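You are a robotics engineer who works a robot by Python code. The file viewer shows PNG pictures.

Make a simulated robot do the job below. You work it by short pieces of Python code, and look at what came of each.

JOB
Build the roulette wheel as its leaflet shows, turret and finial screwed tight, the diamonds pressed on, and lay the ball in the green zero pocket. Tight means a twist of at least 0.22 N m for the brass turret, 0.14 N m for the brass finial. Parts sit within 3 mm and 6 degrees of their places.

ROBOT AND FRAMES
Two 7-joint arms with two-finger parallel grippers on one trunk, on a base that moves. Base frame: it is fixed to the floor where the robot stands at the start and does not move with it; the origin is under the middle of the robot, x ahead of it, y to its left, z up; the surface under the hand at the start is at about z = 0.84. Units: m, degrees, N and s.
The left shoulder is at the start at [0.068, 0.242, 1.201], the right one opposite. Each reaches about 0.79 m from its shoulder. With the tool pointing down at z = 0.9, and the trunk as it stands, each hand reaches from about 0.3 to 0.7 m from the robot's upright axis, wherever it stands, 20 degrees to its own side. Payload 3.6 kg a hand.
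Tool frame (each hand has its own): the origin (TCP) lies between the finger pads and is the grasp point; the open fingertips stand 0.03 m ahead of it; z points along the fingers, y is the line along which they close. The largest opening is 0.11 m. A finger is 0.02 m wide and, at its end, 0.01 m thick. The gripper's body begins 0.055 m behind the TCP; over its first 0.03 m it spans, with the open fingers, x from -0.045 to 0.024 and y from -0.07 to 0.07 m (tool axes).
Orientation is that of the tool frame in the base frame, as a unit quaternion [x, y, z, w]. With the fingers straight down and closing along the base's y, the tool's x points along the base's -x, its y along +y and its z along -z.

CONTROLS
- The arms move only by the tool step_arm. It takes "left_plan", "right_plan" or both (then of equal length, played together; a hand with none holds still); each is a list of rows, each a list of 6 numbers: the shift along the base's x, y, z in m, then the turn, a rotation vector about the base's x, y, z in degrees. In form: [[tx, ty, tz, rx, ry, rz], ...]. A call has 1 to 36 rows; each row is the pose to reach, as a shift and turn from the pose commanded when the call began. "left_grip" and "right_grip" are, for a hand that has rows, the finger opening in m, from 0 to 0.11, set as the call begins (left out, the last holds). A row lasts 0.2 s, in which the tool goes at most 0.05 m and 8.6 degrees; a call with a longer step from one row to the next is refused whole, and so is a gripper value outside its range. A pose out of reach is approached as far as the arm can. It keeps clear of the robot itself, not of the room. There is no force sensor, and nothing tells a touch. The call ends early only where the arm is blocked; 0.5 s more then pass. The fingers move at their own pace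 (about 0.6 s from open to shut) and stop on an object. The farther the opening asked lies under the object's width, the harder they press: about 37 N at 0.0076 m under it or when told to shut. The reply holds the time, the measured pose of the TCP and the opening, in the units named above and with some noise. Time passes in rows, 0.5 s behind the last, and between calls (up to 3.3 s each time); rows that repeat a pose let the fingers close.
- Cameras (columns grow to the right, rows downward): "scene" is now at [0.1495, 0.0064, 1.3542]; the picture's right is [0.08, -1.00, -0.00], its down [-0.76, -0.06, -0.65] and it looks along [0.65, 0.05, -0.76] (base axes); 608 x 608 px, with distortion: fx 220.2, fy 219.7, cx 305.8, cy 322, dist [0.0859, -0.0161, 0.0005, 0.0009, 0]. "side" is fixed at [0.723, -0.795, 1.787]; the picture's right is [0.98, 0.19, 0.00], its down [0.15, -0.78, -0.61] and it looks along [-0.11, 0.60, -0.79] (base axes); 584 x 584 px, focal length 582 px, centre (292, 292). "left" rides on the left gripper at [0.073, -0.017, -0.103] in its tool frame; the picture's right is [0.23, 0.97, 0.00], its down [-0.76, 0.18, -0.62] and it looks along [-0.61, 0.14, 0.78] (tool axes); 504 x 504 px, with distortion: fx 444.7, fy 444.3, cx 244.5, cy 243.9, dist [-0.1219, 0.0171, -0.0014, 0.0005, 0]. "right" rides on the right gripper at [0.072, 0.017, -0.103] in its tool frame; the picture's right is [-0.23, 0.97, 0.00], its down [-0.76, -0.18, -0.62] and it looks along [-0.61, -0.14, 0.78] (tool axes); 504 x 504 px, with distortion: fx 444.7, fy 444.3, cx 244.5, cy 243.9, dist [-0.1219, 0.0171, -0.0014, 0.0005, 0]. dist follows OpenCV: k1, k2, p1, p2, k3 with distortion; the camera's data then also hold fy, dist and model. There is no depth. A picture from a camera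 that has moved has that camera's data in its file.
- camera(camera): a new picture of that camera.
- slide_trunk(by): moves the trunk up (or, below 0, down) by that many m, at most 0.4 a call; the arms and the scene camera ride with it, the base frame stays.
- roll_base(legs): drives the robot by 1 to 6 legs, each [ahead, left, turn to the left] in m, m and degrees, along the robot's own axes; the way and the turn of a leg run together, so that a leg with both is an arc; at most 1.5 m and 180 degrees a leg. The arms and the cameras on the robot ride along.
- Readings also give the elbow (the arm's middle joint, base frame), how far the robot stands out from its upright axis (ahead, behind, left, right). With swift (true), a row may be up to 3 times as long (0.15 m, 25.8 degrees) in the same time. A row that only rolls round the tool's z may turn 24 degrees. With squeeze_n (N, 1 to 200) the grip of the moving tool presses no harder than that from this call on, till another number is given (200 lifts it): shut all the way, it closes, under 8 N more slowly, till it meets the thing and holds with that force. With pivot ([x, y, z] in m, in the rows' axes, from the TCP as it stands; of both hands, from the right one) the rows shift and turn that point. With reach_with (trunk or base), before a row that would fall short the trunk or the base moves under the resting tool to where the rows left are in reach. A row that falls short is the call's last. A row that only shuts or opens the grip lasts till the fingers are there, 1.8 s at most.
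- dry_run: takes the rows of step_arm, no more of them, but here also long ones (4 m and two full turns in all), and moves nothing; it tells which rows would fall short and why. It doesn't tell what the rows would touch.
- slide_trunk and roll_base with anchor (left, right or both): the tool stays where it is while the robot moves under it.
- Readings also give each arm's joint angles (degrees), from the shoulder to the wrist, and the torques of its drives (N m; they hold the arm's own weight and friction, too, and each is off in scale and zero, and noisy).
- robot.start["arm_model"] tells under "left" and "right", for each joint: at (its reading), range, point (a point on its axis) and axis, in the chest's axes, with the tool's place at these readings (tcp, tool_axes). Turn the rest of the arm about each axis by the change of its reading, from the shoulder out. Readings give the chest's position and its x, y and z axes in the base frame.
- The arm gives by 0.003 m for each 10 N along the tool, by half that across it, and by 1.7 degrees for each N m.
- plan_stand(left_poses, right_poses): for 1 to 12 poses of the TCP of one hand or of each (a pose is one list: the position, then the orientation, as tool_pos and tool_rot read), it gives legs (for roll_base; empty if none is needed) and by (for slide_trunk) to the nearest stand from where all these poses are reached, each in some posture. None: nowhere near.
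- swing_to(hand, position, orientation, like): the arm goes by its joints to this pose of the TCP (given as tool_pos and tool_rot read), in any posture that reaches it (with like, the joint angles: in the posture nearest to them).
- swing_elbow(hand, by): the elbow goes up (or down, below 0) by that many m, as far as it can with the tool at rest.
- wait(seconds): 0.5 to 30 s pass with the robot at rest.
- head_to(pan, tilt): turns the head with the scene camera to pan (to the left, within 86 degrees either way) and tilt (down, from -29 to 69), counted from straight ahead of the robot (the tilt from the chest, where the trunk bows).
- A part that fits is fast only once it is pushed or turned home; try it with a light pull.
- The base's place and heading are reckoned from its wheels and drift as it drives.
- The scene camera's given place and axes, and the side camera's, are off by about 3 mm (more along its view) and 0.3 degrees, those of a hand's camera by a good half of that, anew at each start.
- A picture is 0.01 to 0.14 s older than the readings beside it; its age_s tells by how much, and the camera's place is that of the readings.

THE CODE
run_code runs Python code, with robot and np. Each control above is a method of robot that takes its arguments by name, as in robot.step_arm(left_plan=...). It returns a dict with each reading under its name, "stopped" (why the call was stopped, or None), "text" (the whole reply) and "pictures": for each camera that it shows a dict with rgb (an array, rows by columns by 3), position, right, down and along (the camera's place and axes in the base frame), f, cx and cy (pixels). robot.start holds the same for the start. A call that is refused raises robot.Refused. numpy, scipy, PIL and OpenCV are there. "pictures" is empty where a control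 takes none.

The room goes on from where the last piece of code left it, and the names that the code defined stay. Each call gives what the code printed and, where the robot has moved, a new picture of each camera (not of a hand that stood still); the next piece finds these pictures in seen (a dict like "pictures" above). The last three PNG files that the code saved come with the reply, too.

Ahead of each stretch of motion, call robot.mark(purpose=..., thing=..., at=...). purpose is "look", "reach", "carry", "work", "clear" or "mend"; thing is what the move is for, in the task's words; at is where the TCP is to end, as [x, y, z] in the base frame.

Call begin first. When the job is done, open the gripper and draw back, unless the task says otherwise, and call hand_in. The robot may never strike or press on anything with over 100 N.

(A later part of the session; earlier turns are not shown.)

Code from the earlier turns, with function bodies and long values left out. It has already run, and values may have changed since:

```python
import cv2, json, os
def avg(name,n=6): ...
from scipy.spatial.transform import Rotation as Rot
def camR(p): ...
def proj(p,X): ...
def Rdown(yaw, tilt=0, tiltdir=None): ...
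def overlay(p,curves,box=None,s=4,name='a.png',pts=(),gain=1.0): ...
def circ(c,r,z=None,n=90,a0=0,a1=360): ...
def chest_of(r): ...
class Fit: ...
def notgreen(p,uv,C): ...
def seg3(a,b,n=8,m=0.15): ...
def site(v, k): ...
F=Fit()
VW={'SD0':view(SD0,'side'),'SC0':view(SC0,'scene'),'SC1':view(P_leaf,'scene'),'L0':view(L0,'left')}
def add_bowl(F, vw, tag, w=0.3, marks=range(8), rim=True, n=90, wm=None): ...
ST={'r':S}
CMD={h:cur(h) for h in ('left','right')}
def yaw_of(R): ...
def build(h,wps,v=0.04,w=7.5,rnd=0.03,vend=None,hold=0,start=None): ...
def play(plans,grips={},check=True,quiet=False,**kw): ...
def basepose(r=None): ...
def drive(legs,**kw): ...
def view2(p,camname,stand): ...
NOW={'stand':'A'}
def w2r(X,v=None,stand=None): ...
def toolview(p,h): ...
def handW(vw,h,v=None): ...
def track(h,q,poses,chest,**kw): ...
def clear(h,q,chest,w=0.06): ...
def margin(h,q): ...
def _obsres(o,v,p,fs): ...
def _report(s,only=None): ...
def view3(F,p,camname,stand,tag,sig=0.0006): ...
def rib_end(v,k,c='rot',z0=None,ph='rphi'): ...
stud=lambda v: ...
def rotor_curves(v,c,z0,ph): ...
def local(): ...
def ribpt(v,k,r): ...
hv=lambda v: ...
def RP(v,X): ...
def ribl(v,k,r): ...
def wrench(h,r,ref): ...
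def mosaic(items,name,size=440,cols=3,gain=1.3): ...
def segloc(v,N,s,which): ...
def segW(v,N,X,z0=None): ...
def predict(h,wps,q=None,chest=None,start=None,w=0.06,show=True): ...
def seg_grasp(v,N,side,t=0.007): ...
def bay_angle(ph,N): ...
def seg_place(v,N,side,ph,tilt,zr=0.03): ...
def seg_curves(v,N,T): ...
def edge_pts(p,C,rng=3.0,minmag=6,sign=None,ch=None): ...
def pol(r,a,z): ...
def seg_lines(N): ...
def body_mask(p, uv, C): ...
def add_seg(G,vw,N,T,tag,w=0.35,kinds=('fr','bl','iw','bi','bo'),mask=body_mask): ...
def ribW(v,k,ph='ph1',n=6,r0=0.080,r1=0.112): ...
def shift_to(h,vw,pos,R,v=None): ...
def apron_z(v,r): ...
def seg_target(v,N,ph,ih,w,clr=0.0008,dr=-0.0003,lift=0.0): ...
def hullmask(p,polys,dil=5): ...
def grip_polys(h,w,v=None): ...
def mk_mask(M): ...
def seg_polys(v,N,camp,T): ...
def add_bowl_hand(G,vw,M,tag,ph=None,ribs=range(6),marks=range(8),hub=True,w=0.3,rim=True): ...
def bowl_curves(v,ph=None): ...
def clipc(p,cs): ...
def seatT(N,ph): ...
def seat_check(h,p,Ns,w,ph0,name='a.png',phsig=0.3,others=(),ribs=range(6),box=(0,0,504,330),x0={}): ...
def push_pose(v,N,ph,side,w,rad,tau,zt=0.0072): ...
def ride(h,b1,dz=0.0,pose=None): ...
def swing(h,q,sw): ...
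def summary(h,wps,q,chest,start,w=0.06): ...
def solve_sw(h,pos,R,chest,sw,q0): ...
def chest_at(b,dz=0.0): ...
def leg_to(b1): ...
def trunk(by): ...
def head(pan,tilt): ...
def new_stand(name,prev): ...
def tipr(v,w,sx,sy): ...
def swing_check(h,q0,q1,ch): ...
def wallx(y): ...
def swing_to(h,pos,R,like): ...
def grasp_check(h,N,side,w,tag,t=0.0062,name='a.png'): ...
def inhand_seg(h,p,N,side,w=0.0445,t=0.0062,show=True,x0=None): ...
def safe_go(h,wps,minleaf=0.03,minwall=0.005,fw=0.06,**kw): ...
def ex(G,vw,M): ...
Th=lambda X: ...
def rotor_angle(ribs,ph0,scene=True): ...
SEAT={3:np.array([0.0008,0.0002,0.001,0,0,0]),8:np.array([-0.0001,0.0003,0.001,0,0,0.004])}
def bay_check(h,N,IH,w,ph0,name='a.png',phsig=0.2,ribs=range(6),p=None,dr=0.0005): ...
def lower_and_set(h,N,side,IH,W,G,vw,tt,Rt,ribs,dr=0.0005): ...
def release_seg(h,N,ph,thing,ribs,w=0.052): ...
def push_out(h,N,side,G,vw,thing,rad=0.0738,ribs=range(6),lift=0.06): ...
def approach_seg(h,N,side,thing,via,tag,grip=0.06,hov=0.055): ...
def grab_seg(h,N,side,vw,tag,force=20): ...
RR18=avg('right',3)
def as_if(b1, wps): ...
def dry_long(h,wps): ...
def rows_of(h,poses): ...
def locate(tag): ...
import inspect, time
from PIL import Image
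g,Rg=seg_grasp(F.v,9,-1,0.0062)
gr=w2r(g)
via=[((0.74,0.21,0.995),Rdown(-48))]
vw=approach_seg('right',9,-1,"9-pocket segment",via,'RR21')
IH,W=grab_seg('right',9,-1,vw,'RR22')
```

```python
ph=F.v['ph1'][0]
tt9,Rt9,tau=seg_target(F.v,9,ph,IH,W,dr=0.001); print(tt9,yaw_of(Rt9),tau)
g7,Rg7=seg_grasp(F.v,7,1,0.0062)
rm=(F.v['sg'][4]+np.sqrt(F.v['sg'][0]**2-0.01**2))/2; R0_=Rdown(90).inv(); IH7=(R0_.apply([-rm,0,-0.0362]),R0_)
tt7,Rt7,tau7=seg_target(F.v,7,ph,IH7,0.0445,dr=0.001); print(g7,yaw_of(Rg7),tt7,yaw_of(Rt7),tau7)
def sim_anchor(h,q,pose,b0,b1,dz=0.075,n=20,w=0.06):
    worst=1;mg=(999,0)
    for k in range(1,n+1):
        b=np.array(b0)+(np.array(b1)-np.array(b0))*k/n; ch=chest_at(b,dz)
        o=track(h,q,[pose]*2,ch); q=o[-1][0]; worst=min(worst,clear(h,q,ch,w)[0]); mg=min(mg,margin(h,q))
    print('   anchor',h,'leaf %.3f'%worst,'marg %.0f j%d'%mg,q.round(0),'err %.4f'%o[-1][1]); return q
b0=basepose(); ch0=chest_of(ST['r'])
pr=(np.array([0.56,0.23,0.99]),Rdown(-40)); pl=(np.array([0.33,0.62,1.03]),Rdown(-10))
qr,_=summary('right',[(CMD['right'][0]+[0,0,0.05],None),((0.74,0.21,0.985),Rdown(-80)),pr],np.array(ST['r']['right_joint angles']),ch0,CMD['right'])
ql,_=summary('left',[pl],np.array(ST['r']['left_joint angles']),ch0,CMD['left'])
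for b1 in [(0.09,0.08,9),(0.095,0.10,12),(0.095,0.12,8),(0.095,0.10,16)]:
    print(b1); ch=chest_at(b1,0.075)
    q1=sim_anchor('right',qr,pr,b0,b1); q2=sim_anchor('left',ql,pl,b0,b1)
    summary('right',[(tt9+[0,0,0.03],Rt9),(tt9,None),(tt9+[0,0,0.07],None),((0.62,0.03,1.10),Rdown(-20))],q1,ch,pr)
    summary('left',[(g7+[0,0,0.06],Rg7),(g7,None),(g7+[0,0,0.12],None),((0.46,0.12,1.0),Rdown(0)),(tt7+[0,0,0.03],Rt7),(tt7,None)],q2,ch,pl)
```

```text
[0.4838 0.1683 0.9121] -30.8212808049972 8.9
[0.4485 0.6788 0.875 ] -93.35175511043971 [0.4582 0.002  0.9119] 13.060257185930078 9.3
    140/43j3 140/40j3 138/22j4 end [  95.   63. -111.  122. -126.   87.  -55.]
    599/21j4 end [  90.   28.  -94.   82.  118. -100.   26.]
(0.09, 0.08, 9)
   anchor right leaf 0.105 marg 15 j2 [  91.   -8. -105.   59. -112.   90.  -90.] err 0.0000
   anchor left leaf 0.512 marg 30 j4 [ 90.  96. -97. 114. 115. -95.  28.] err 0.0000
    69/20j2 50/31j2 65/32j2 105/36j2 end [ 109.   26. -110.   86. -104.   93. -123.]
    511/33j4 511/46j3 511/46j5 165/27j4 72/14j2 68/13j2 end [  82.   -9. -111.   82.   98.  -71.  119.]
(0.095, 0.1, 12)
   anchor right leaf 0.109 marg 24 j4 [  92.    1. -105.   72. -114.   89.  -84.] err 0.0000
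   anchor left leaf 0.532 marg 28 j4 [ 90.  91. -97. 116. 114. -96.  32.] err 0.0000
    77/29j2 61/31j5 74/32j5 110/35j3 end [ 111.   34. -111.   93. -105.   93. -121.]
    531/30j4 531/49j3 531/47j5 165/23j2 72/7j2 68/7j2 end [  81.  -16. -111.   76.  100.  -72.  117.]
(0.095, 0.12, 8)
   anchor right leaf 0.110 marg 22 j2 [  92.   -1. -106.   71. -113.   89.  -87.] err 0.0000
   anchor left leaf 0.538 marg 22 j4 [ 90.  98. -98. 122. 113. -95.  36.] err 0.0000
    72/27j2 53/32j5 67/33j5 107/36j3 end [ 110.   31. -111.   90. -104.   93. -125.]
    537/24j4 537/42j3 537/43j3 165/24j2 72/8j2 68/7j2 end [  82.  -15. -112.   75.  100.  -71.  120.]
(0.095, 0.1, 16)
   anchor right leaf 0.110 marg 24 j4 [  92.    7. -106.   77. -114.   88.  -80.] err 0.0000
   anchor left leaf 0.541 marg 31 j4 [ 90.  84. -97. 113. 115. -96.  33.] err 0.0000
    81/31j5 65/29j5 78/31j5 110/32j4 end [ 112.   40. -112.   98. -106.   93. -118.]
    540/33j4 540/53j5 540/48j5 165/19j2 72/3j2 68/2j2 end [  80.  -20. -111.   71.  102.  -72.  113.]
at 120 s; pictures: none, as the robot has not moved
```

```python
pr=(np.array([0.548,0.215,0.99]),Rdown(-38)); pl=(np.array([0.345,0.62,1.02]),Rdown(-25))
robot.mark(purpose="carry", thing="9-pocket segment", at=list(tt9))
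p0=CMD['right'][0]
wr=[(p0+[0,0,0.012],None,0.008),(p0+[-0.005,0,0.06],None,0.03),((0.74,0.21,0.985),Rdown(-78)),pr]
a=build('right',wr,v=0.04,w=7); b=build('left',[pl],v=0.022,w=6); print(len(a),len(b))
summary('right',[(w_[0],w_[1]) for w_ in wr],np.array(ST['r']['right_joint angles']),ch0,CMD['right'])
r=play({'right':a,'left':b},{'left':0.06})
IHb,_,_,_=inhand_seg('right',avg('right',3),9,-1,W)
print(leg_to((0.09,0.08,9)))
```

```text
13 12
    139/42j4 140/43j3 140/40j3 136/17j4 end [  95.   66. -112.  126. -128.   87.  -55.]
right pos [0.548  0.2137 0.9887] yaw -37.8 z-axis [-0.001  0.003 -1.   ] w 0.0452 err mm [ 0.  -1.3 -1.3] 
   q [96.9, 65.4, -113.8, 126.3, -127.3, 85.5, -54.2] tau [10.44, 0.19, 6.69, 0.73, -0.01, -0.08, -0.04] elbow [0.6239, -0.0488, 1.2731]
left pos [0.3445 0.6207 1.0191] yaw -24.8 z-axis [-0.002 -0.002 -1.   ] w 0.0595 err mm [-0.5  0.7 -0.9] 
   q [87.7, 24.6, -92.1, 77.8, 116.4, -101.2, 10.1] tau [14.89, -0.53, 7.66, -0.19, 0.04, -0.03, -0.08] elbow [0.0566, 0.6122, 1.2411]
t 123.1 base [0.1043, 0.1252, 50.1] chest [0.1199, 0.1484, 1.2796] stopped: None
in hand mm [-0.34  0.34 -0.61] deg [ 0.03 -0.08 -0.03] sd [0.2  0.13 0.39] [0.52 0.36 0.16]
 ihiw n3 0.33/-0.33; ihbi n22 0.11/+0.06; ihfr n39 0.06/+0.03; ihbl n25 0.09/+0.01;
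[-0.03548778719522134, -0.032970481738545776, -41.1]
at 123 s; pictures: scene, right, left, side
```

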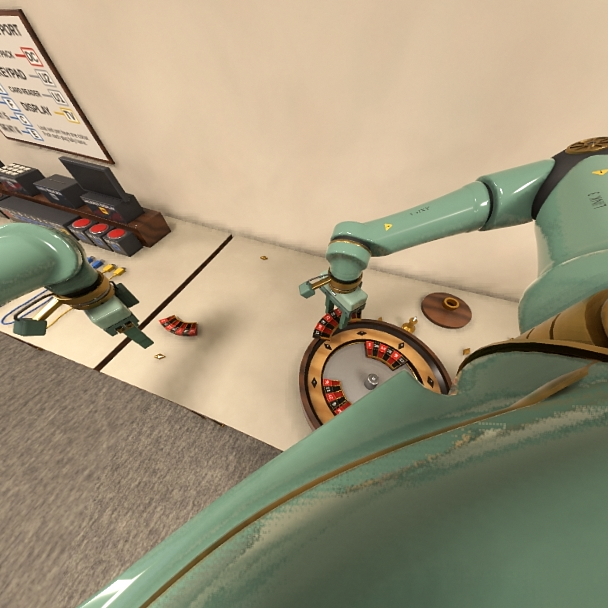

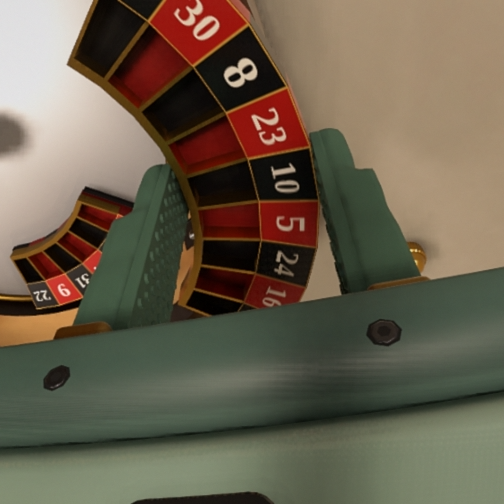

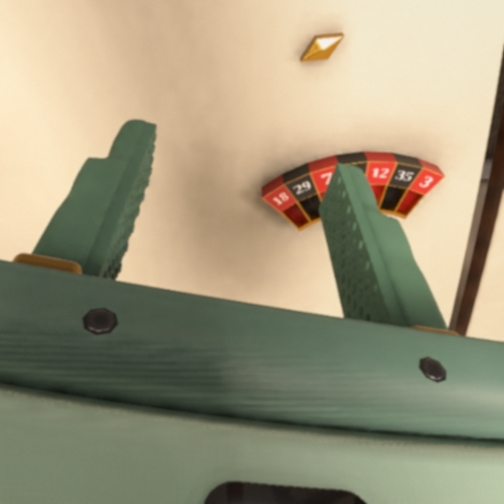

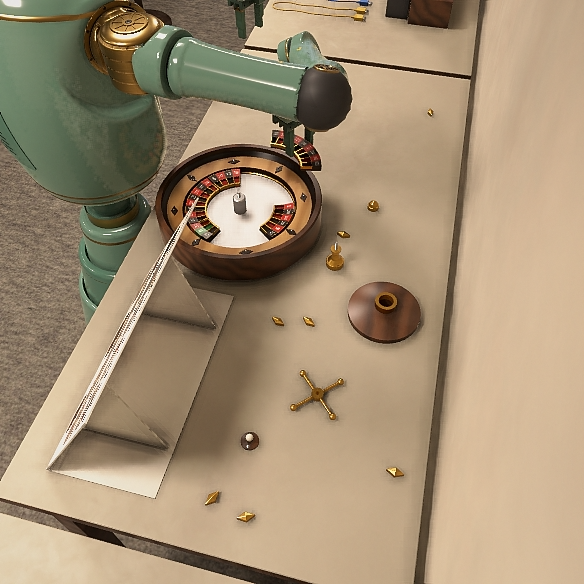

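```python
LC0=avg('left',6); LC0['stand']='R2'
keep={h:CMD[h] for h in CMD}
r=drive([leg_to((0.09,0.08,9))],anchor='both')
print(r['text'][:600])
print({h:((CMD[h][0]-keep[h][0])*1e3).round(1) for h in CMD})
```

```text
left pos [0.346  0.6216 1.0199] yaw -25.1 z-axis [ 0.002 -0.    -1.   ] w 0.0595 err mm [0. 0. 0.] 
   q [81.9, 92.9, -90.6, 110.9, 113.5, -92.4, 12.3] tau [5.19, 2.84, 7.65, 0.19, -0.02, -0.02, 0.02] elbow [0.064, 0.6402, 1.2732]
right pos [0.5487 0.2124 0.9895] yaw -38.5 z-axis [-0.004  0.001 -1.   ] w 0.0452 err mm [0. 0. 0.] 
   q [91.9, -3.9, -106.4, 66.9, -111.4, 88.0, -88.2] tau [16.48, -0.09, 7.11, -0.61, 0.0, -0.03, -0.06] elbow [0.4688, -0.0563, 1.2552]
t 129.4 base [0.0896, 0.0807, 8.5] chest [0.1154, 0.087, 1.2802] stopped: None
t: 129.4
left_tool_pos: [0.346, 0.6216, 1.0199]
left_tool_rot: [0.217, 0.976, 0.0, 0.001]
left_gripper_width: 0.0595
left_joint angles: [81.9, 92.9, -90.6, 110.9, 113.5, -92.4, 12.3]
left_joint torques: [5.19, 2.84, 7.65, 0.19, -0.02, -0.02, 0.02]
left_elbow: [0.064, 0.6402, 1.2732]
right_tool_pos: [0.5487, 0.2124, 0.9895]
right_tool_rot: [0.33, 0.944, 0.0, -0.002]
right_gripper_width: 0.0452
right_joint angles: [91.9, -3.9, -106.4, 66.9, -111.4, 88.0, -88.2]
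right_joint torques: [16.48, -0.09, 7.11, -0.61, 0.0, -0.03, -0.06]
right_elbow: [0.4688, -0.0563, 1.2552]
trunk travel left (down, up):
{'left': array([ 1. ,  1.6, -0.1]), 'right': array([ 0.7, -2.6, -0.5])}
at 129 s; pictures: scene, side
```

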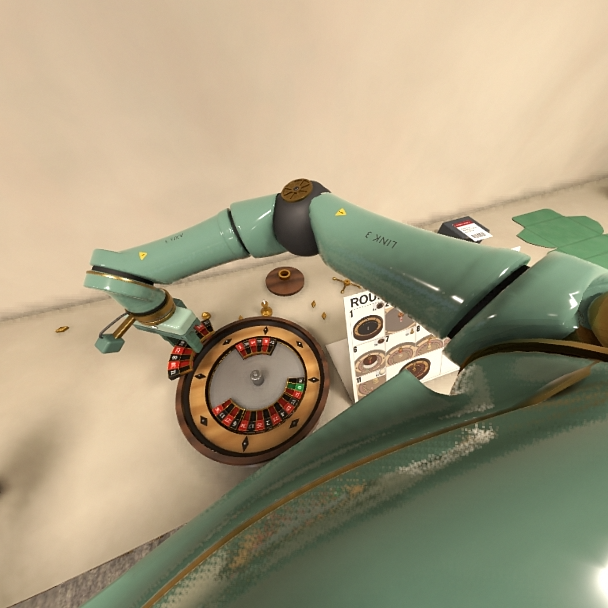

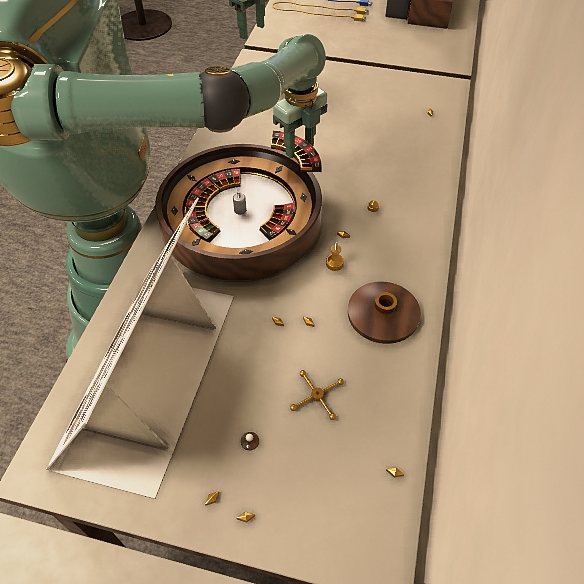

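```python
new_stand('A2','R2'); SCA2=locate('SCA2')
IH,_,_,_=inhand_seg('right',avg('right',4),9,-1,W)
tt,Rt,tau=seg_target(F.v,9,ph,IH,W,dr=0.001)
robot.mark(purpose="carry", thing="9-pocket segment", at=list(w2r(tt)))
r=safe_go('right',[(w2r(tt)+[0.004,0.004,0.055],Rt,0.03),(w2r(tt)+[0,0,0.028],Rt,0.015)])
RR23=avg('right',4)
G,vw,tt,Rt,p=bay_check('right',9,IH,W,ph,p=RR23,ribs=[],dr=0.001)
```

```text
d_A2 [ 0.0005  0.0005 -0.0017] +- [0.0007 0.0014 0.0038]
 SCA2in n178 0.10/+0.07; SCA2out n182 0.13/-0.05; SCA2rim n140 0.14/+0.00; SCA2mk n126 0.12/-0.01;
in hand mm [-0.37  0.33 -0.57] deg [-0.01 -0.12 -0.08] sd [0.17 0.11 0.35] [0.49 0.33 0.15]
 ihiw n4 0.43/-0.11; ihbi n22 0.12/+0.11; ihbo n5 0.07/-0.07; ihfr n40 0.05/+0.01; ihbl n25 0.10/+0.02;
model: leaf 0.070 wall 0.312 low 0.154 margin 21 j2 [  87.    9. -110.   96. -127.   74.  -69.]
right pos [0.4828 0.1712 0.9397] yaw -30.8 z-axis [ 0.072  0.133 -0.988] w 0.0452 err mm [-0.4  2.6 -0.5] 
   q [87.5, 9.1, -109.8, 95.8, -125.9, 74.4, -69.6] tau [14.39, 0.63, 7.68, 1.12, -0.17, -0.33, 0.01] elbow [0.479, -0.1251, 1.2317]
t 130.8 base [0.0896, 0.0807, 8.5] chest [0.1153, 0.0871, 1.2802] stopped: None
n_x [-0.0001 -0.0002  0.     -0.0014  0.0005  0.0001] +- [0.0008 0.0008 0.0008 0.0002 0.0002 0.0005]
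phx [-110.9938] +- [0.2]
 bin n14 0.22/+0.22; bout n14 0.58/-0.58; bmk n16 0.36/+0.27; bhub n14 0.22/-0.13;
to go rad/tang/z mm [ -0.79  -0.8  -27.3 ] deg [-0.05 -0.29 -0.02] tau 8.8
at 131 s; pictures: scene, right, side, a.png
```

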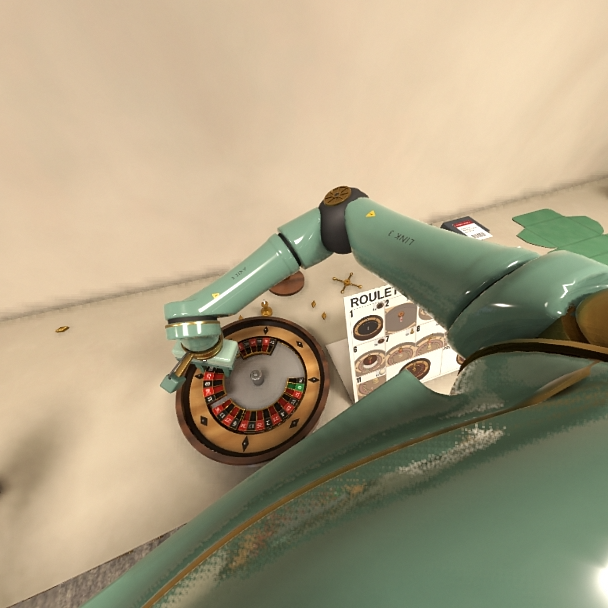

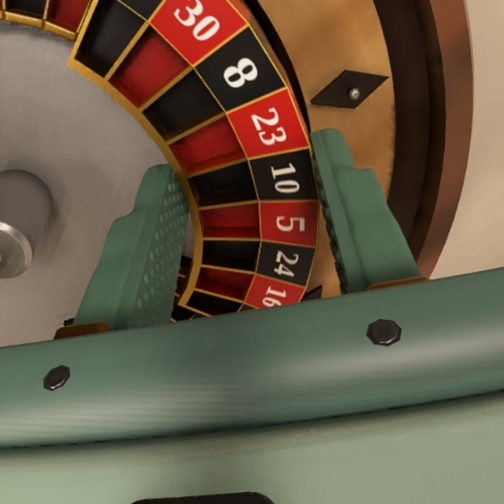

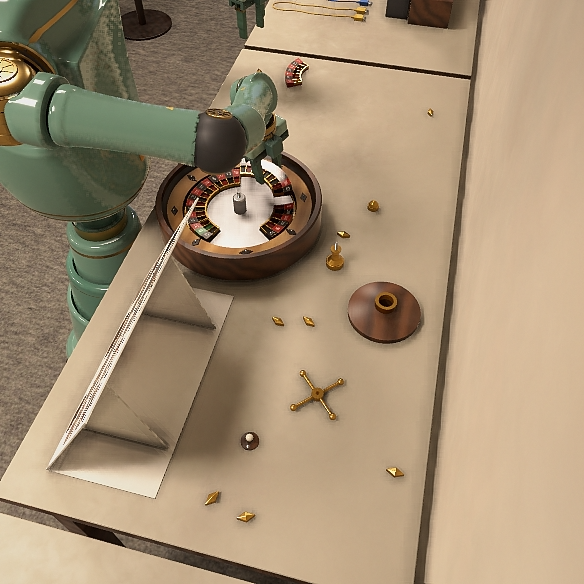

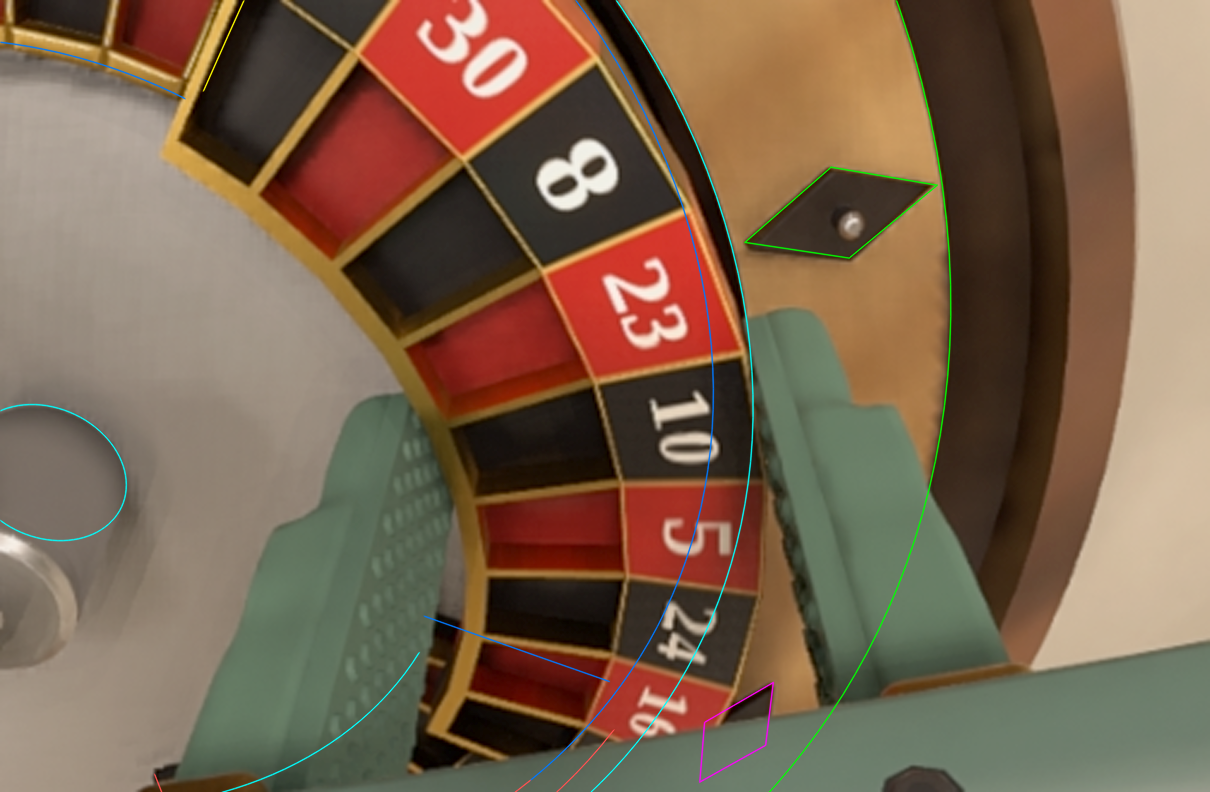

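```python
items=[]
for nm,st in [('RR5','R'),('RR6','R'),('RR7','R'),('RR16','R2'),('RR17','R2'),('RR18','R2'),('RR23','A2')]:
    p=globals()[nm]; q=view2(p,'right',st)(F.v)
    for k in range(8):
        o=site(F.v,k)[0]; Y=(o-q['position'])@camR(q).T
        if Y[2]>0:
            uv=proj(q,o[None])[0]
            if 25<uv[0]<480 and 20<uv[1]<290 and np.hypot(Y[0],Y[1])<0.8*Y[2]:
                d=o-q['position']; print(nm,k,uv.round(0),'dist %.3f'%np.linalg.norm(d),'elev %.0f'%np.degrees(np.arcsin(-d[2]/np.linalg.norm(d))),'az rel %.0f'%((np.degrees(np.arctan2(d[1],d[0]))-19-45*k+180)%360-180))
                items.append((p,uv,0.024*444/np.linalg.norm(d)))
mosaic(items,'m.png',size=330,cols=4,gain=1.7)
```

```text
RR5 4 [176. 273.] dist 0.194 elev 42 az rel 37
RR6 4 [177. 284.] dist 0.187 elev 41 az rel 38
RR7 4 [178. 283.] dist 0.188 elev 41 az rel 38
RR16 0 [244. 288.] dist 0.222 elev 43 az rel 34
RR16 7 [127.  88.] dist 0.178 elev 58 az rel 40
RR17 7 [ 99. 119.] dist 0.153 elev 53 az rel 40
RR18 7 [ 99. 119.] dist 0.154 elev 53 az rel 40
RR23 1 [346.  90.] dist 0.174 elev 64 az rel -57
(121, 218, np.float64(3.0006223513255614))
(120, 227, np.float64(2.8959543799235528))
(121, 226, np.float64(2.911509756541443))
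(196, 240, np.float64(3.4433628553504696))
(67, 28, np.float64(2.7502822728804492))
(30, 49, np.float64(2.36884366090314))
(30, 49, np.float64(2.378424673712566))
(284, 29, np.float64(2.694544540570239))
at 131 s; pictures: m.png
```

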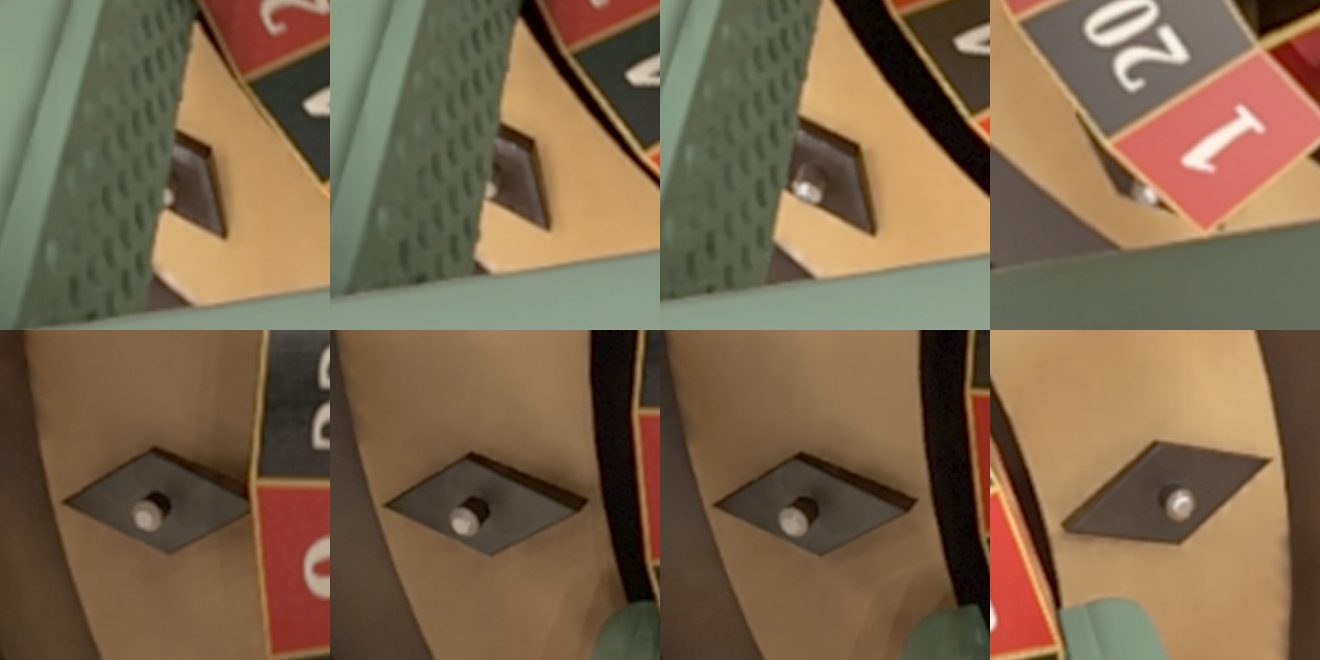

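```python
def rotor_from_segs(pics,ph0,Ns=None):
    G=local(); G.par('phx',[ph0],[3.])
    for i,(p,camn,M) in enumerate(pics):
        vw=view3(G,p,camn,None if camn=='side' else NOW['stand'],'x%d'%i,0.001)
        if camn in('scene','side'): add_bowl(G,vw,'c%d'%i)
        else: add_bowl_hand(G,vw,M,'c%d'%i,None)
        for n in (Ns or SEAT):
            G.par('s%d'%n,SEAT[n],[0.0004,0.0004,0.0005,0.004,0.004,0.004]); T=seatT(n,'phx')
            for kind,fn in seg_lines(n):
                if kind in('fr',): G.edge(vw,lambda v,fn=fn,T=T:T(v,fn(v)),w=0.25,ch='ridge',minmag=10,mask=notgreen if M is None else mk_mask(M),tag='s%d_%d'%(n,i))
    G.solve((2.5,1.2),show=('phx',)); G.report('s'); return G
Gs=rotor_from_segs([(SCA2,'scene',None)],ph)
def seat_poly(v,k):
    o=site(v,k)[0]; a=np.radians(v['ph'][0]+45*k); er=np.array([np.cos(a),np.sin(a)]); et=np.array([-np.sin(a),np.cos(a)])
    A,Bv=(et,er) if k%2==0 else (er,et)
    return np.array([o[:2]+A*0.015,o[:2]+Bv*0.0075,o[:2]-A*0.015,o[:2]-Bv*0.0075])
def seat_gap(v,tt,Rt,w):
    fp=np.array([[x,s*(w/2+y),0.0301] for x in np.linspace(-0.0097,0.0097,11) for y in np.linspace(0,0.0105,11) for s in (-1,1)]); X=tt+Rt.apply(fp); out=[]
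    for k in range(8):
        P=(seat_poly(v,k)*1e3).astype(np.float32); d=np.array([-cv2.pointPolygonTest(P,(float(x[0]*1e3),float(x[1]*1e3)),True) for x in X]); i=d.argmin()
        if d[i]<6: out.append((k,round(d[i],2),round(X[i,2],4),fp[i].round(4)))
    return out
for w_ in (0.0452,0.049,0.052): print(w_,seat_gap(G.v,tt,Rt,w_))
print(seat_gap(F.v,tt7,Rt7,0.052))
```

```text
phx [-110.8737] +- [0.4133]
 s8_0 n34 0.11/+0.01; s4_0 n15 0.10/-0.10; s6_0 n24 0.10/+0.08;
0.0452 [(1, np.float64(0.14), np.float64(0.8876), array([0.0097, 0.0331, 0.0301]))]
0.049 [(1, np.float64(-0.55), np.float64(0.8879), array([0.0097, 0.035 , 0.0301]))]
0.052 [(1, np.float64(-1.1), np.float64(0.8881), array([0.0097, 0.0365, 0.0301]))]
[(6, np.float64(4.35), np.float64(0.8881), array([-0.0097, -0.0365,  0.0301]))]
at 131 s; pictures: none, as the robot has not moved
```

```python
DEF0=seg_target.__defaults__; seg_target.__defaults__=(0.0038,)+DEF0[1:]
tt,Rt,tau=seg_target(G.v,9,G.v['phx'][0],IH,W,dr=0.001); print(tau,seat_gap(G.v,tt,Rt,0.05))
G,vw,tt,Rt,RR24=lower_and_set('right',9,-1,IH,W,G,vw,tt,Rt,[],dr=0.001)
seg_target.__defaults__=DEF0
```

```text
11.200000000000001 [(1, np.float64(-0.44), np.float64(0.8911), array([0.0097, 0.0355, 0.0301]))]
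model: leaf 0.054 wall 0.348 low 0.132 margin 33 j2 [  85.   10. -111.   97. -131.   71.  -66.]
n_x [-0.     -0.0001 -0.     -0.0012  0.      0.0002] +- [0.0008 0.0008 0.0008 0.0004 0.0004 0.0009]
phx [-111.0091] +- [0.1975]
 s4 n2 2.69/+2.69; bout n6 2.06/+2.06; bmk n14 0.23/-0.02;
to go rad/tang/z mm [-0.57  0.26 -4.39] deg [ 0.01  0.32 -0.04] tau 11.2
right pos [0.4827 0.1668 0.9154] yaw -30.6 z-axis [ 0.093  0.166 -0.982] w 0.0452 err mm [0.6 1.1 0.7] 
   q [84.4, 10.2, -111.4, 96.1, -130.6, 70.4, -66.4] tau [14.35, -0.26, 6.96, 0.92, -0.32, -0.29, 0.03] elbow [0.4769, -0.1301, 1.212]
t 133.1 base [0.0896, 0.0807, 8.5] chest [0.1153, 0.0871, 1.2802] stopped: None
force [-0.4  0.2 -0.1]
in hand mm [-0.39  0.4  -0.61] deg [-0.04 -0.14 -0.16] sd [0.17 0.09 0.34] [0.46 0.32 0.12]
 ihiw n7 0.15/+0.15; ihbi n22 0.08/-0.00; ihbo n11 0.11/+0.11; ihfr n39 0.04/-0.01; ihbl n25 0.10/+0.04;
n_x [-0.0001 -0.0002 -0.     -0.0013  0.0009 -0.0004] +- [0.0008 0.0008 0.0008 0.0002 0.0002 0.0004]
phx [-110.9779] +- [0.1937]
 s4 n1 1.05/-1.05; bin n18 0.11/+0.10; bout n3 1.16/-1.16; bmk n13 0.51/+0.06; bhub n10 0.32/+0.32;
to go rad/tang/z mm [ 1.71  0.71 -0.18] deg [ 0.01 -0.03 -0.09] tau 11.2
at 133 s; pictures: scene, right, side, b.png, a.png
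```

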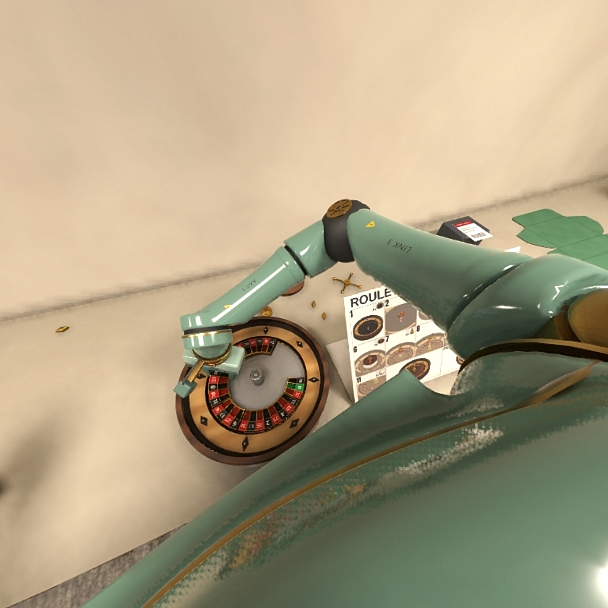

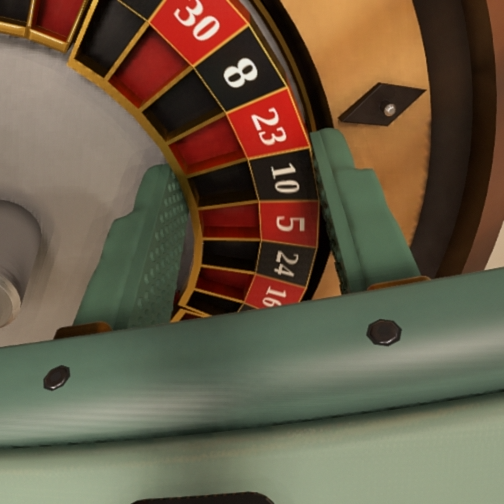

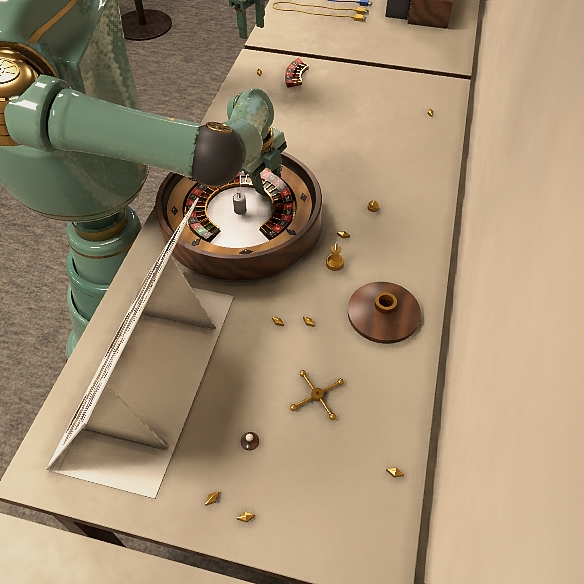

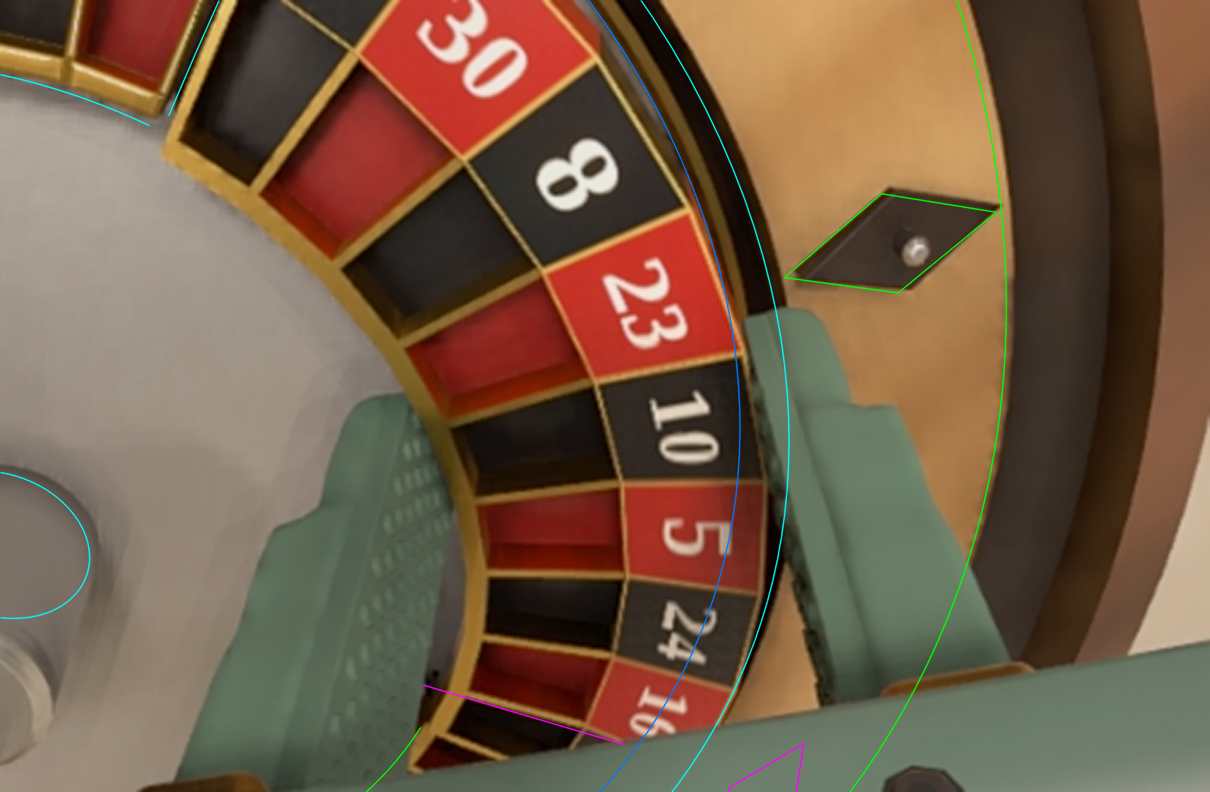

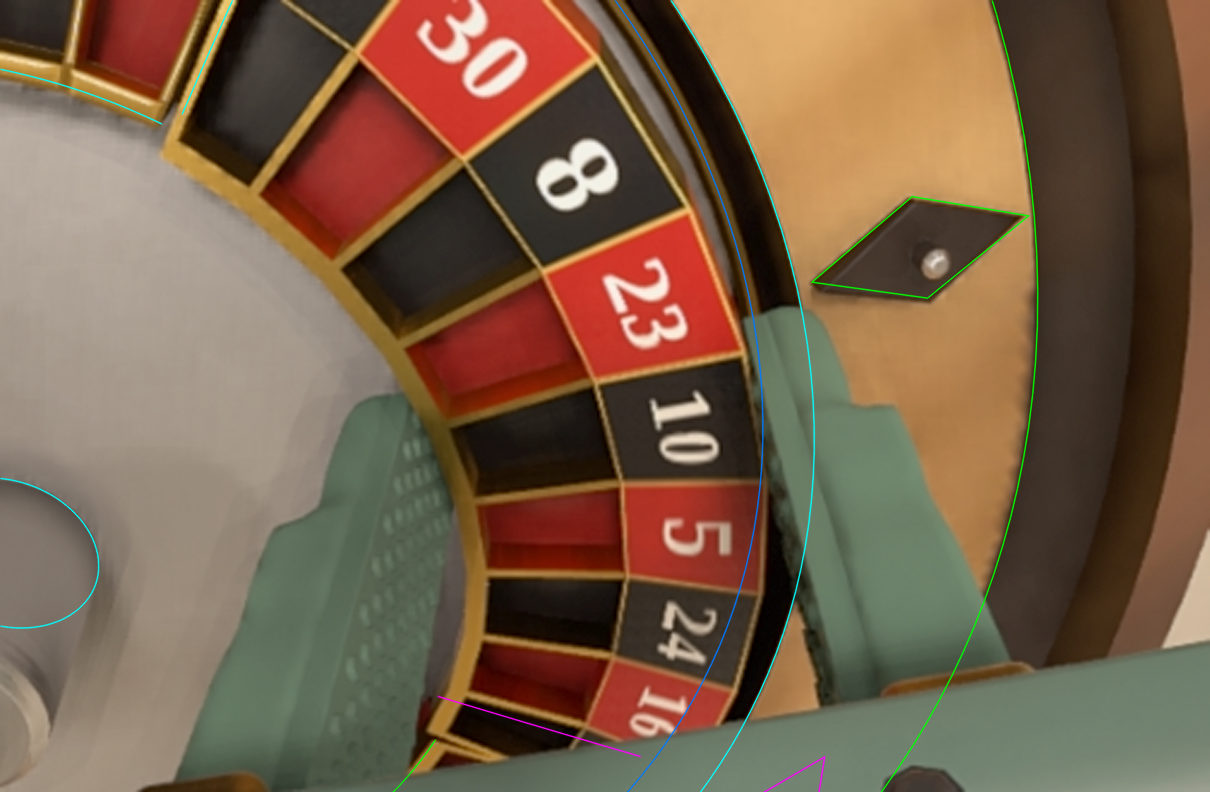

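```python
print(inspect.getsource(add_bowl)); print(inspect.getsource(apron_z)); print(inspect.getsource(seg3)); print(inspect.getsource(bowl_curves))
print(F.free); print(len(F.obs)); 
import collections; print(collections.Counter(o['tag'] for o in F.obs).most_common(12))
t0=time.time(); F.res(); print(time.time()-t0)
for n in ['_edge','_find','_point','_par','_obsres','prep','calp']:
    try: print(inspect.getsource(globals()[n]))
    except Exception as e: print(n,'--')
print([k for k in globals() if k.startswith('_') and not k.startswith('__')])
```

```text
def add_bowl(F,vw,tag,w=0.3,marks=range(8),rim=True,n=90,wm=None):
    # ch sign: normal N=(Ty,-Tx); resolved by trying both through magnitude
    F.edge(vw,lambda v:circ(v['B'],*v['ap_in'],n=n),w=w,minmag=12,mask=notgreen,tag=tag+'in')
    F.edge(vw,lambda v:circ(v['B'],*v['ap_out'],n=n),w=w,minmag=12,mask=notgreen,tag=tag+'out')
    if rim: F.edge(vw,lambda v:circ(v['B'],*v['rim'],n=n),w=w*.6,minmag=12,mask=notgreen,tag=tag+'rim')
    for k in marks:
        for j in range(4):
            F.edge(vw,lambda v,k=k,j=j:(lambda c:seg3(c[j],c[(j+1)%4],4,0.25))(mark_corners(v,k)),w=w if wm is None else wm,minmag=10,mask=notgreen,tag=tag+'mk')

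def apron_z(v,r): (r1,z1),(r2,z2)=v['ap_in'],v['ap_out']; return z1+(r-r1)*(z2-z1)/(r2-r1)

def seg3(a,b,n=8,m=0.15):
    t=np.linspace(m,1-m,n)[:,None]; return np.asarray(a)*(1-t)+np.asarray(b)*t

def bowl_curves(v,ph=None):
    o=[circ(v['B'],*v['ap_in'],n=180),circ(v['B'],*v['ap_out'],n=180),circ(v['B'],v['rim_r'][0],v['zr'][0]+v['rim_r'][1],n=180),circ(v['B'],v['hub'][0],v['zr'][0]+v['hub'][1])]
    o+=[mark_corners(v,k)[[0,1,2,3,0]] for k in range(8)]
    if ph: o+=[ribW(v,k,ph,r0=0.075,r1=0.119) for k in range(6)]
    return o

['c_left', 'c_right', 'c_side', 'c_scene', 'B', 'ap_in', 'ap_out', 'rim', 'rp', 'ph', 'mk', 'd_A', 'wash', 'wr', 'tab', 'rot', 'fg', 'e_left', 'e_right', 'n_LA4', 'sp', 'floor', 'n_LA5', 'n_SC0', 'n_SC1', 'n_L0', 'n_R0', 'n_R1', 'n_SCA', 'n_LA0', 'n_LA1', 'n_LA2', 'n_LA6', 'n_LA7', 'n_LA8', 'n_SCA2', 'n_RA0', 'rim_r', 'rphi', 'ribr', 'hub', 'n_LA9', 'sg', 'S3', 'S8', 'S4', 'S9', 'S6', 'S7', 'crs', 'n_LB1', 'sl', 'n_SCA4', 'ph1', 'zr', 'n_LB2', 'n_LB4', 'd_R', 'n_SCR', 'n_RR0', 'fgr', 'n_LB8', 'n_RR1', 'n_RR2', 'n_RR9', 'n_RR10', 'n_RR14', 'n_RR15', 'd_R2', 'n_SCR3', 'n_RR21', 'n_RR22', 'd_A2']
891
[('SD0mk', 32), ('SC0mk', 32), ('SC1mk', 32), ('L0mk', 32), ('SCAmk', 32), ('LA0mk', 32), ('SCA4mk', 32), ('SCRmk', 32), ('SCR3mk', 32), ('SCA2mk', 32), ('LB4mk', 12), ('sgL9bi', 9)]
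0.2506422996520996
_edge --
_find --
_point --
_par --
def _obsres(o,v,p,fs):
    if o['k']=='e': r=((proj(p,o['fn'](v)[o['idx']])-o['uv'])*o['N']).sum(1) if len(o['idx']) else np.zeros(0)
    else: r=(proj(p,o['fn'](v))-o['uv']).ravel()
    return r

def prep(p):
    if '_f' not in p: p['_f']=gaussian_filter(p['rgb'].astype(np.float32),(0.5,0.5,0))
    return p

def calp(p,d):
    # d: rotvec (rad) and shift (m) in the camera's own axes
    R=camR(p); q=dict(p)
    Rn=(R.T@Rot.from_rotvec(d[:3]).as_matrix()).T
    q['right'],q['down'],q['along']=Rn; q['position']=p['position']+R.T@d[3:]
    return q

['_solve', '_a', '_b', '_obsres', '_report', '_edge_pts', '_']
at 133 s; pictures: none, as the robot has not moved
```

```python
F.par('seat',[0.0151,0.0075,0.8906],[0.002,0.002,0.003])
def seat_frame(v,k):
    a=np.radians(v['ph'][0]+45*k); er=np.array([np.cos(a),np.sin(a),0]); et=np.array([-np.sin(a),np.cos(a),0])
    o=np.r_[v['B'],v['seat'][2]]+er*v['rp'][0]
    return (o,et,-er) if k%2==0 else (o,er,et)
def seat_top(v,k):
    o,A,Bv=seat_frame(v,k); L,Wd=v['seat'][:2]; return np.array([o+A*L,o+Bv*Wd,o-A*L,o-Bv*Wd])
def seat_sil(v,k,j,near,n=5,m=0.22):
    c=seat_top(v,k); X=seg3(c[j],c[(j+1)%4],n,m)
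    if near: X[:,2]=np.minimum(X[:,2],apron_z(v,np.hypot(*(X[:,:2]-v['B']).T)))
    return X
def add_seats(G,vw,tag,w=0.3,mask=None,marks=range(8),minmag=10,n=5):
    p=vw(G.v); cp=p['position']; Hh=p['rgb'].shape[0]
    for k in marks:
        c=seat_top(G.v,k)
        for j in range(4):
            e=c[(j+1)%4]-c[j]; nrm=np.array([e[1],-e[0],0]); near=bool(nrm@(cp-c[j])>0)
            fn=lambda v,k=k,j=j,near=near:seat_sil(v,k,j,near,n); C=fn(G.v); Y=(C-cp)@camR(p).T; uv=proj(p,C)
            if (Y[:,2]>0.05).all() and (np.hypot(Y[:,0],Y[:,1])<(1.0 if Hh==504 else 2.)*Y[:,2]).all() and ((uv>3)&(uv<Hh-4)).all(): G.edge(vw,fn,w=w,minmag=minmag,mask=mask,tag=tag)
_abh=add_bowl_hand
def add_bowl_hand(G,vw,M,tag,ph=None,ribs=range(6),marks=range(8),hub=True,w=0.3,rim=True):
    _abh(G,vw,M,tag,ph,ribs,[],hub,w,rim); add_seats(G,vw,tag+'mk',w,mk_mask(M),marks)
def bowl_curves(v,ph=None):
    o=[circ(v['B'],*v['ap_in'],n=180),circ(v['B'],*v['ap_out'],n=180),circ(v['B'],v['rim_r'][0],v['zr'][0]+v['rim_r'][1],n=180),circ(v['B'],v['hub'][0],v['zr'][0]+v['hub'][1])]
    o+=[seat_top(v,k)[[0,1,2,3,0]] for k in range(8)]
    if ph: o+=[ribW(v,k,ph,r0=0.075,r1=0.119) for k in range(6)]
    return o
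# replace the flat marks in the global fit by the plate model
views={}
for o in F.obs:
    if o['tag'].endswith('mk'): views.setdefault((o['tag'],id(o['view'])),o)
F.obs=[o for o in F.obs if not o['tag'].endswith('mk')]
for (tg,_i),o in views.items(): add_seats(F,o['view'],tg,o['w'],o['mask'],n=4)
print(list(k[0] for k in views))
def held_mask(p,h,N,IH,w):
    return hullmask(p,grip_polys(h,w)+seg_polys(F.v,N,toolview(p,h)(F.v),lambda X:IH[0]+IH[1].apply(X)),4)
for nm in ['RR23','RR24']:
    p=globals()[nm]; VW[nm]=view3(F,p,'right','A2',nm,0.001); add_bowl_hand(F,VW[nm],held_mask(p,'right',9,IH,W),nm,None)
p=RR18; VW['RR18']=view3(F,p,'right','R2','RR18',0.001); M=hullmask(p,grip_polys('right',0.052)+[np.array([[140,0],[503,0],[503,503],[140,503]])],3); add_bowl_hand(F,VW['RR18'],M,'RR18',None,hub=False)
F.solve((8,4,2,1.2),show=('seat','rp','ph','B','ap_in','ap_out','d_A2','n_RR23','n_RR24','n_RR18')); F.report('RR2'); F.report('RR18')
ims=[]
for nm,k in [('RR18',7),('RR23',1),('RR24',1)]:
    q=VW[nm](F.v); o=seat_frame(F.v,k)[0]; uv=proj(q,o[None])[0]
    ims.append(overlay(q,clipc(q,bowl_curves(F.v))+[circ(o,0.002),circ(o,0.002,o[2]+0.005)],(uv[0]-60,uv[1]-60,uv[0]+60,uv[1]+60),4,None,gain=1.6)[:476,:476])
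Image.fromarray(np.hstack(ims)).save('m.png')
```

```text
['SD0mk', 'SC0mk', 'SC1mk', 'L0mk', 'SCAmk', 'LA0mk', 'LA4mk', 'LA5mk', 'SCA4mk', 'LB4mk', 'SCRmk', 'RR0mk', 'LB8mk', 'SCR3mk', 'SCA2mk']
B [0.4377 0.0905] +- [0.0006 0.0005]
ap_in [0.1252 0.8859] +- [0.0002 0.0007]
ap_out [0.158  0.8903] +- [0.0002 0.0007]
rp [0.1421] +- [0.0002]
ph [19.1447] +- [0.0852]
d_A2 [ 0.0001  0.0006 -0.0031] +- [0.0007 0.0011 0.0025]
seat [0.0146 0.0073 0.8904] +- [0.0004 0.0002 0.0007]
n_RR23 [-0.     -0.0001  0.     -0.0008  0.0002  0.0001] +- [0.0008 0.0008 0.0008 0.0005 0.0005 0.0006]
n_RR24 [-0.     -0.0001 -0.     -0.0007  0.0005 -0.0005] +- [0.0008 0.0008 0.0008 0.0005 0.0005 0.0006]
n_RR18 [ 0.      0.0001  0.      0.001  -0.0005  0.0002] +- [0.0008 0.0008 0.0008 0.0007 0.0007 0.0009]
 RR2siw n15 0.14/-0.03; RR2sbi n7 0.26/-0.11; RR2sbo n1 0.05/-0.05; RR2sfr n35 0.06/-0.05; RR2sbl n12 0.11/+0.09; RR21siw n10 0.16/+0.00; RR21sbi n19 0.05/+0.00; RR21sbo n19 0.08/-0.01; RR21sfr n39 0.05/-0.02; RR21sbl n27 0.16/-0.02; RR22siw n9 0.17/-0.00; RR22sbi n21 0.11/+0.05; RR22sbo n13 0.10/+0.02; RR22sfr n40 0.05/-0.04; RR22sbl n24 0.17/+0.13; RR23in n14 0.15/+0.15; RR23out n16 0.32/-0.32; RR23hub n14 0.14/-0.11; RR23mk n20 0.27/+0.27; RR24in n18 0.13/+0.13; RR24out n16 0.83/-0.83; RR24hub n10 0.11/+0.11; RR24mk n20 0.22/+0.17;
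 RR18out n15 0.08/-0.03; RR18mk n14 0.24/+0.17;
at 133 s; pictures: m.png
```

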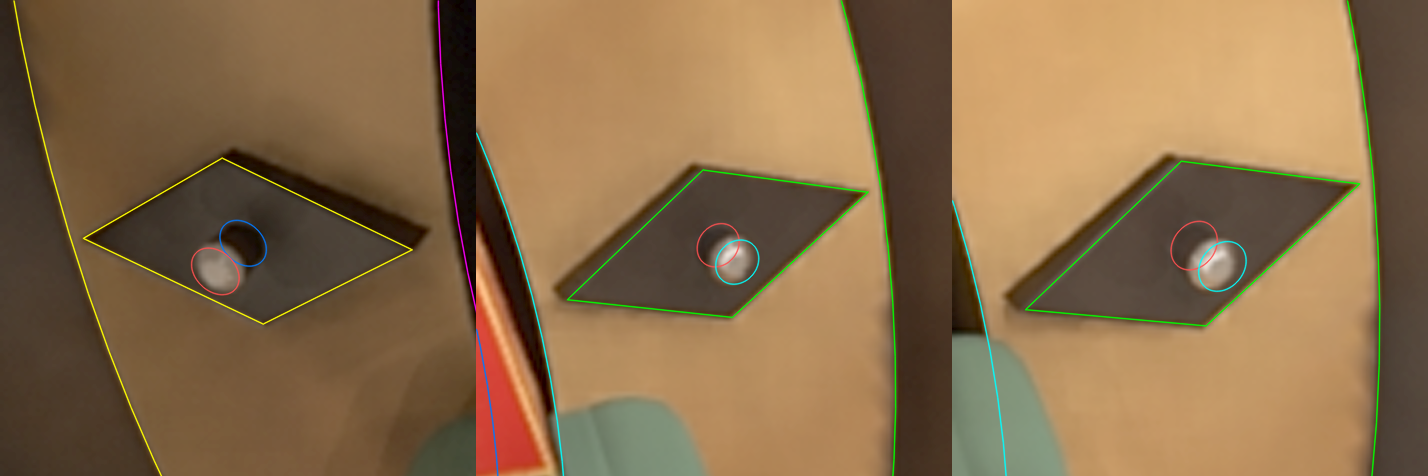

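```python
ph=F.v['ph1'][0]; print(ph)
tt,Rt,tau=seg_target(F.v,9,ph,IH,W,clr=0.0038,dr=0.0009); t_,R_=handW(VW['RR24'],'right'); a=bay_angle(ph,9)
d=Rot.from_euler('z',-a,degrees=True).apply(tt-t_); print(d*1e3,tau)
assert np.abs(d).max()<0.0025
pc=CMD['right'][0]+(tt-t_)*[1,1,0]+[0,0,min(0,(tt-t_)[2])]; p0,Rc=CMD['right']
r0=ST['r']; r=play({'right':[(p0+(pc-p0)*f,Rc) for f in (0.5,1.0)]}); print('force',wrench('right',r,r0))
p=avg('right',4); IH2,_,_,_=inhand_seg('right',p,9,-1,W)
seg_target.__defaults__=(0.0038,)+DEF0[1:]
G,vw,tt,Rt,RR25=bay_check('right',9,IH2,W,ph,p=p,ribs=[],dr=0.0009)
seg_target.__defaults__=DEF0
```

```text
-110.99937689516258
[ 1.6818  0.6188 -0.2349] 11.100000000000001
right pos [0.482  0.1682 0.9143] yaw -30.6 z-axis [ 0.093  0.166 -0.982] w 0.0452 err mm [-0.4  0.8 -0.1] 
   q [84.3, 9.9, -111.4, 95.7, -130.5, 70.5, -66.5] tau [13.15, -0.62, 7.11, 0.63, -0.33, -0.34, 0.04] elbow [0.4742, -0.1317, 1.2114]
t 133.7 base [0.0896, 0.0807, 8.5] chest [0.1152, 0.087, 1.2802] stopped: None
force [-0.  -1.2  2. ]
in hand mm [-0.25  0.43 -0.83] deg [-0.03 -0.15 -0.15] sd [0.17 0.09 0.34] [0.48 0.33 0.12]
 ihiw n6 0.13/+0.13; ihbi n22 0.07/-0.00; ihbo n11 0.19/+0.19; ihfr n39 0.04/-0.01; ihbl n25 0.10/+0.04;
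n_x [-0.     -0.0002 -0.     -0.0016  0.0002 -0.0003] +- [0.0008 0.0008 0.0008 0.0002 0.0002 0.0004]
phx [-110.991] +- [0.1972]
 s4 n1 1.50/-1.50; bin n17 0.22/+0.22; bout n14 0.72/-0.72; bhub n9 0.39/+0.39; bmk n18 0.12/+0.12;
to go rad/tang/z mm [ 0.14 -0.53 -0.31] deg [ 0.26 -0.09 -0.16] tau 11.3
at 134 s; pictures: scene, side, a.png
```

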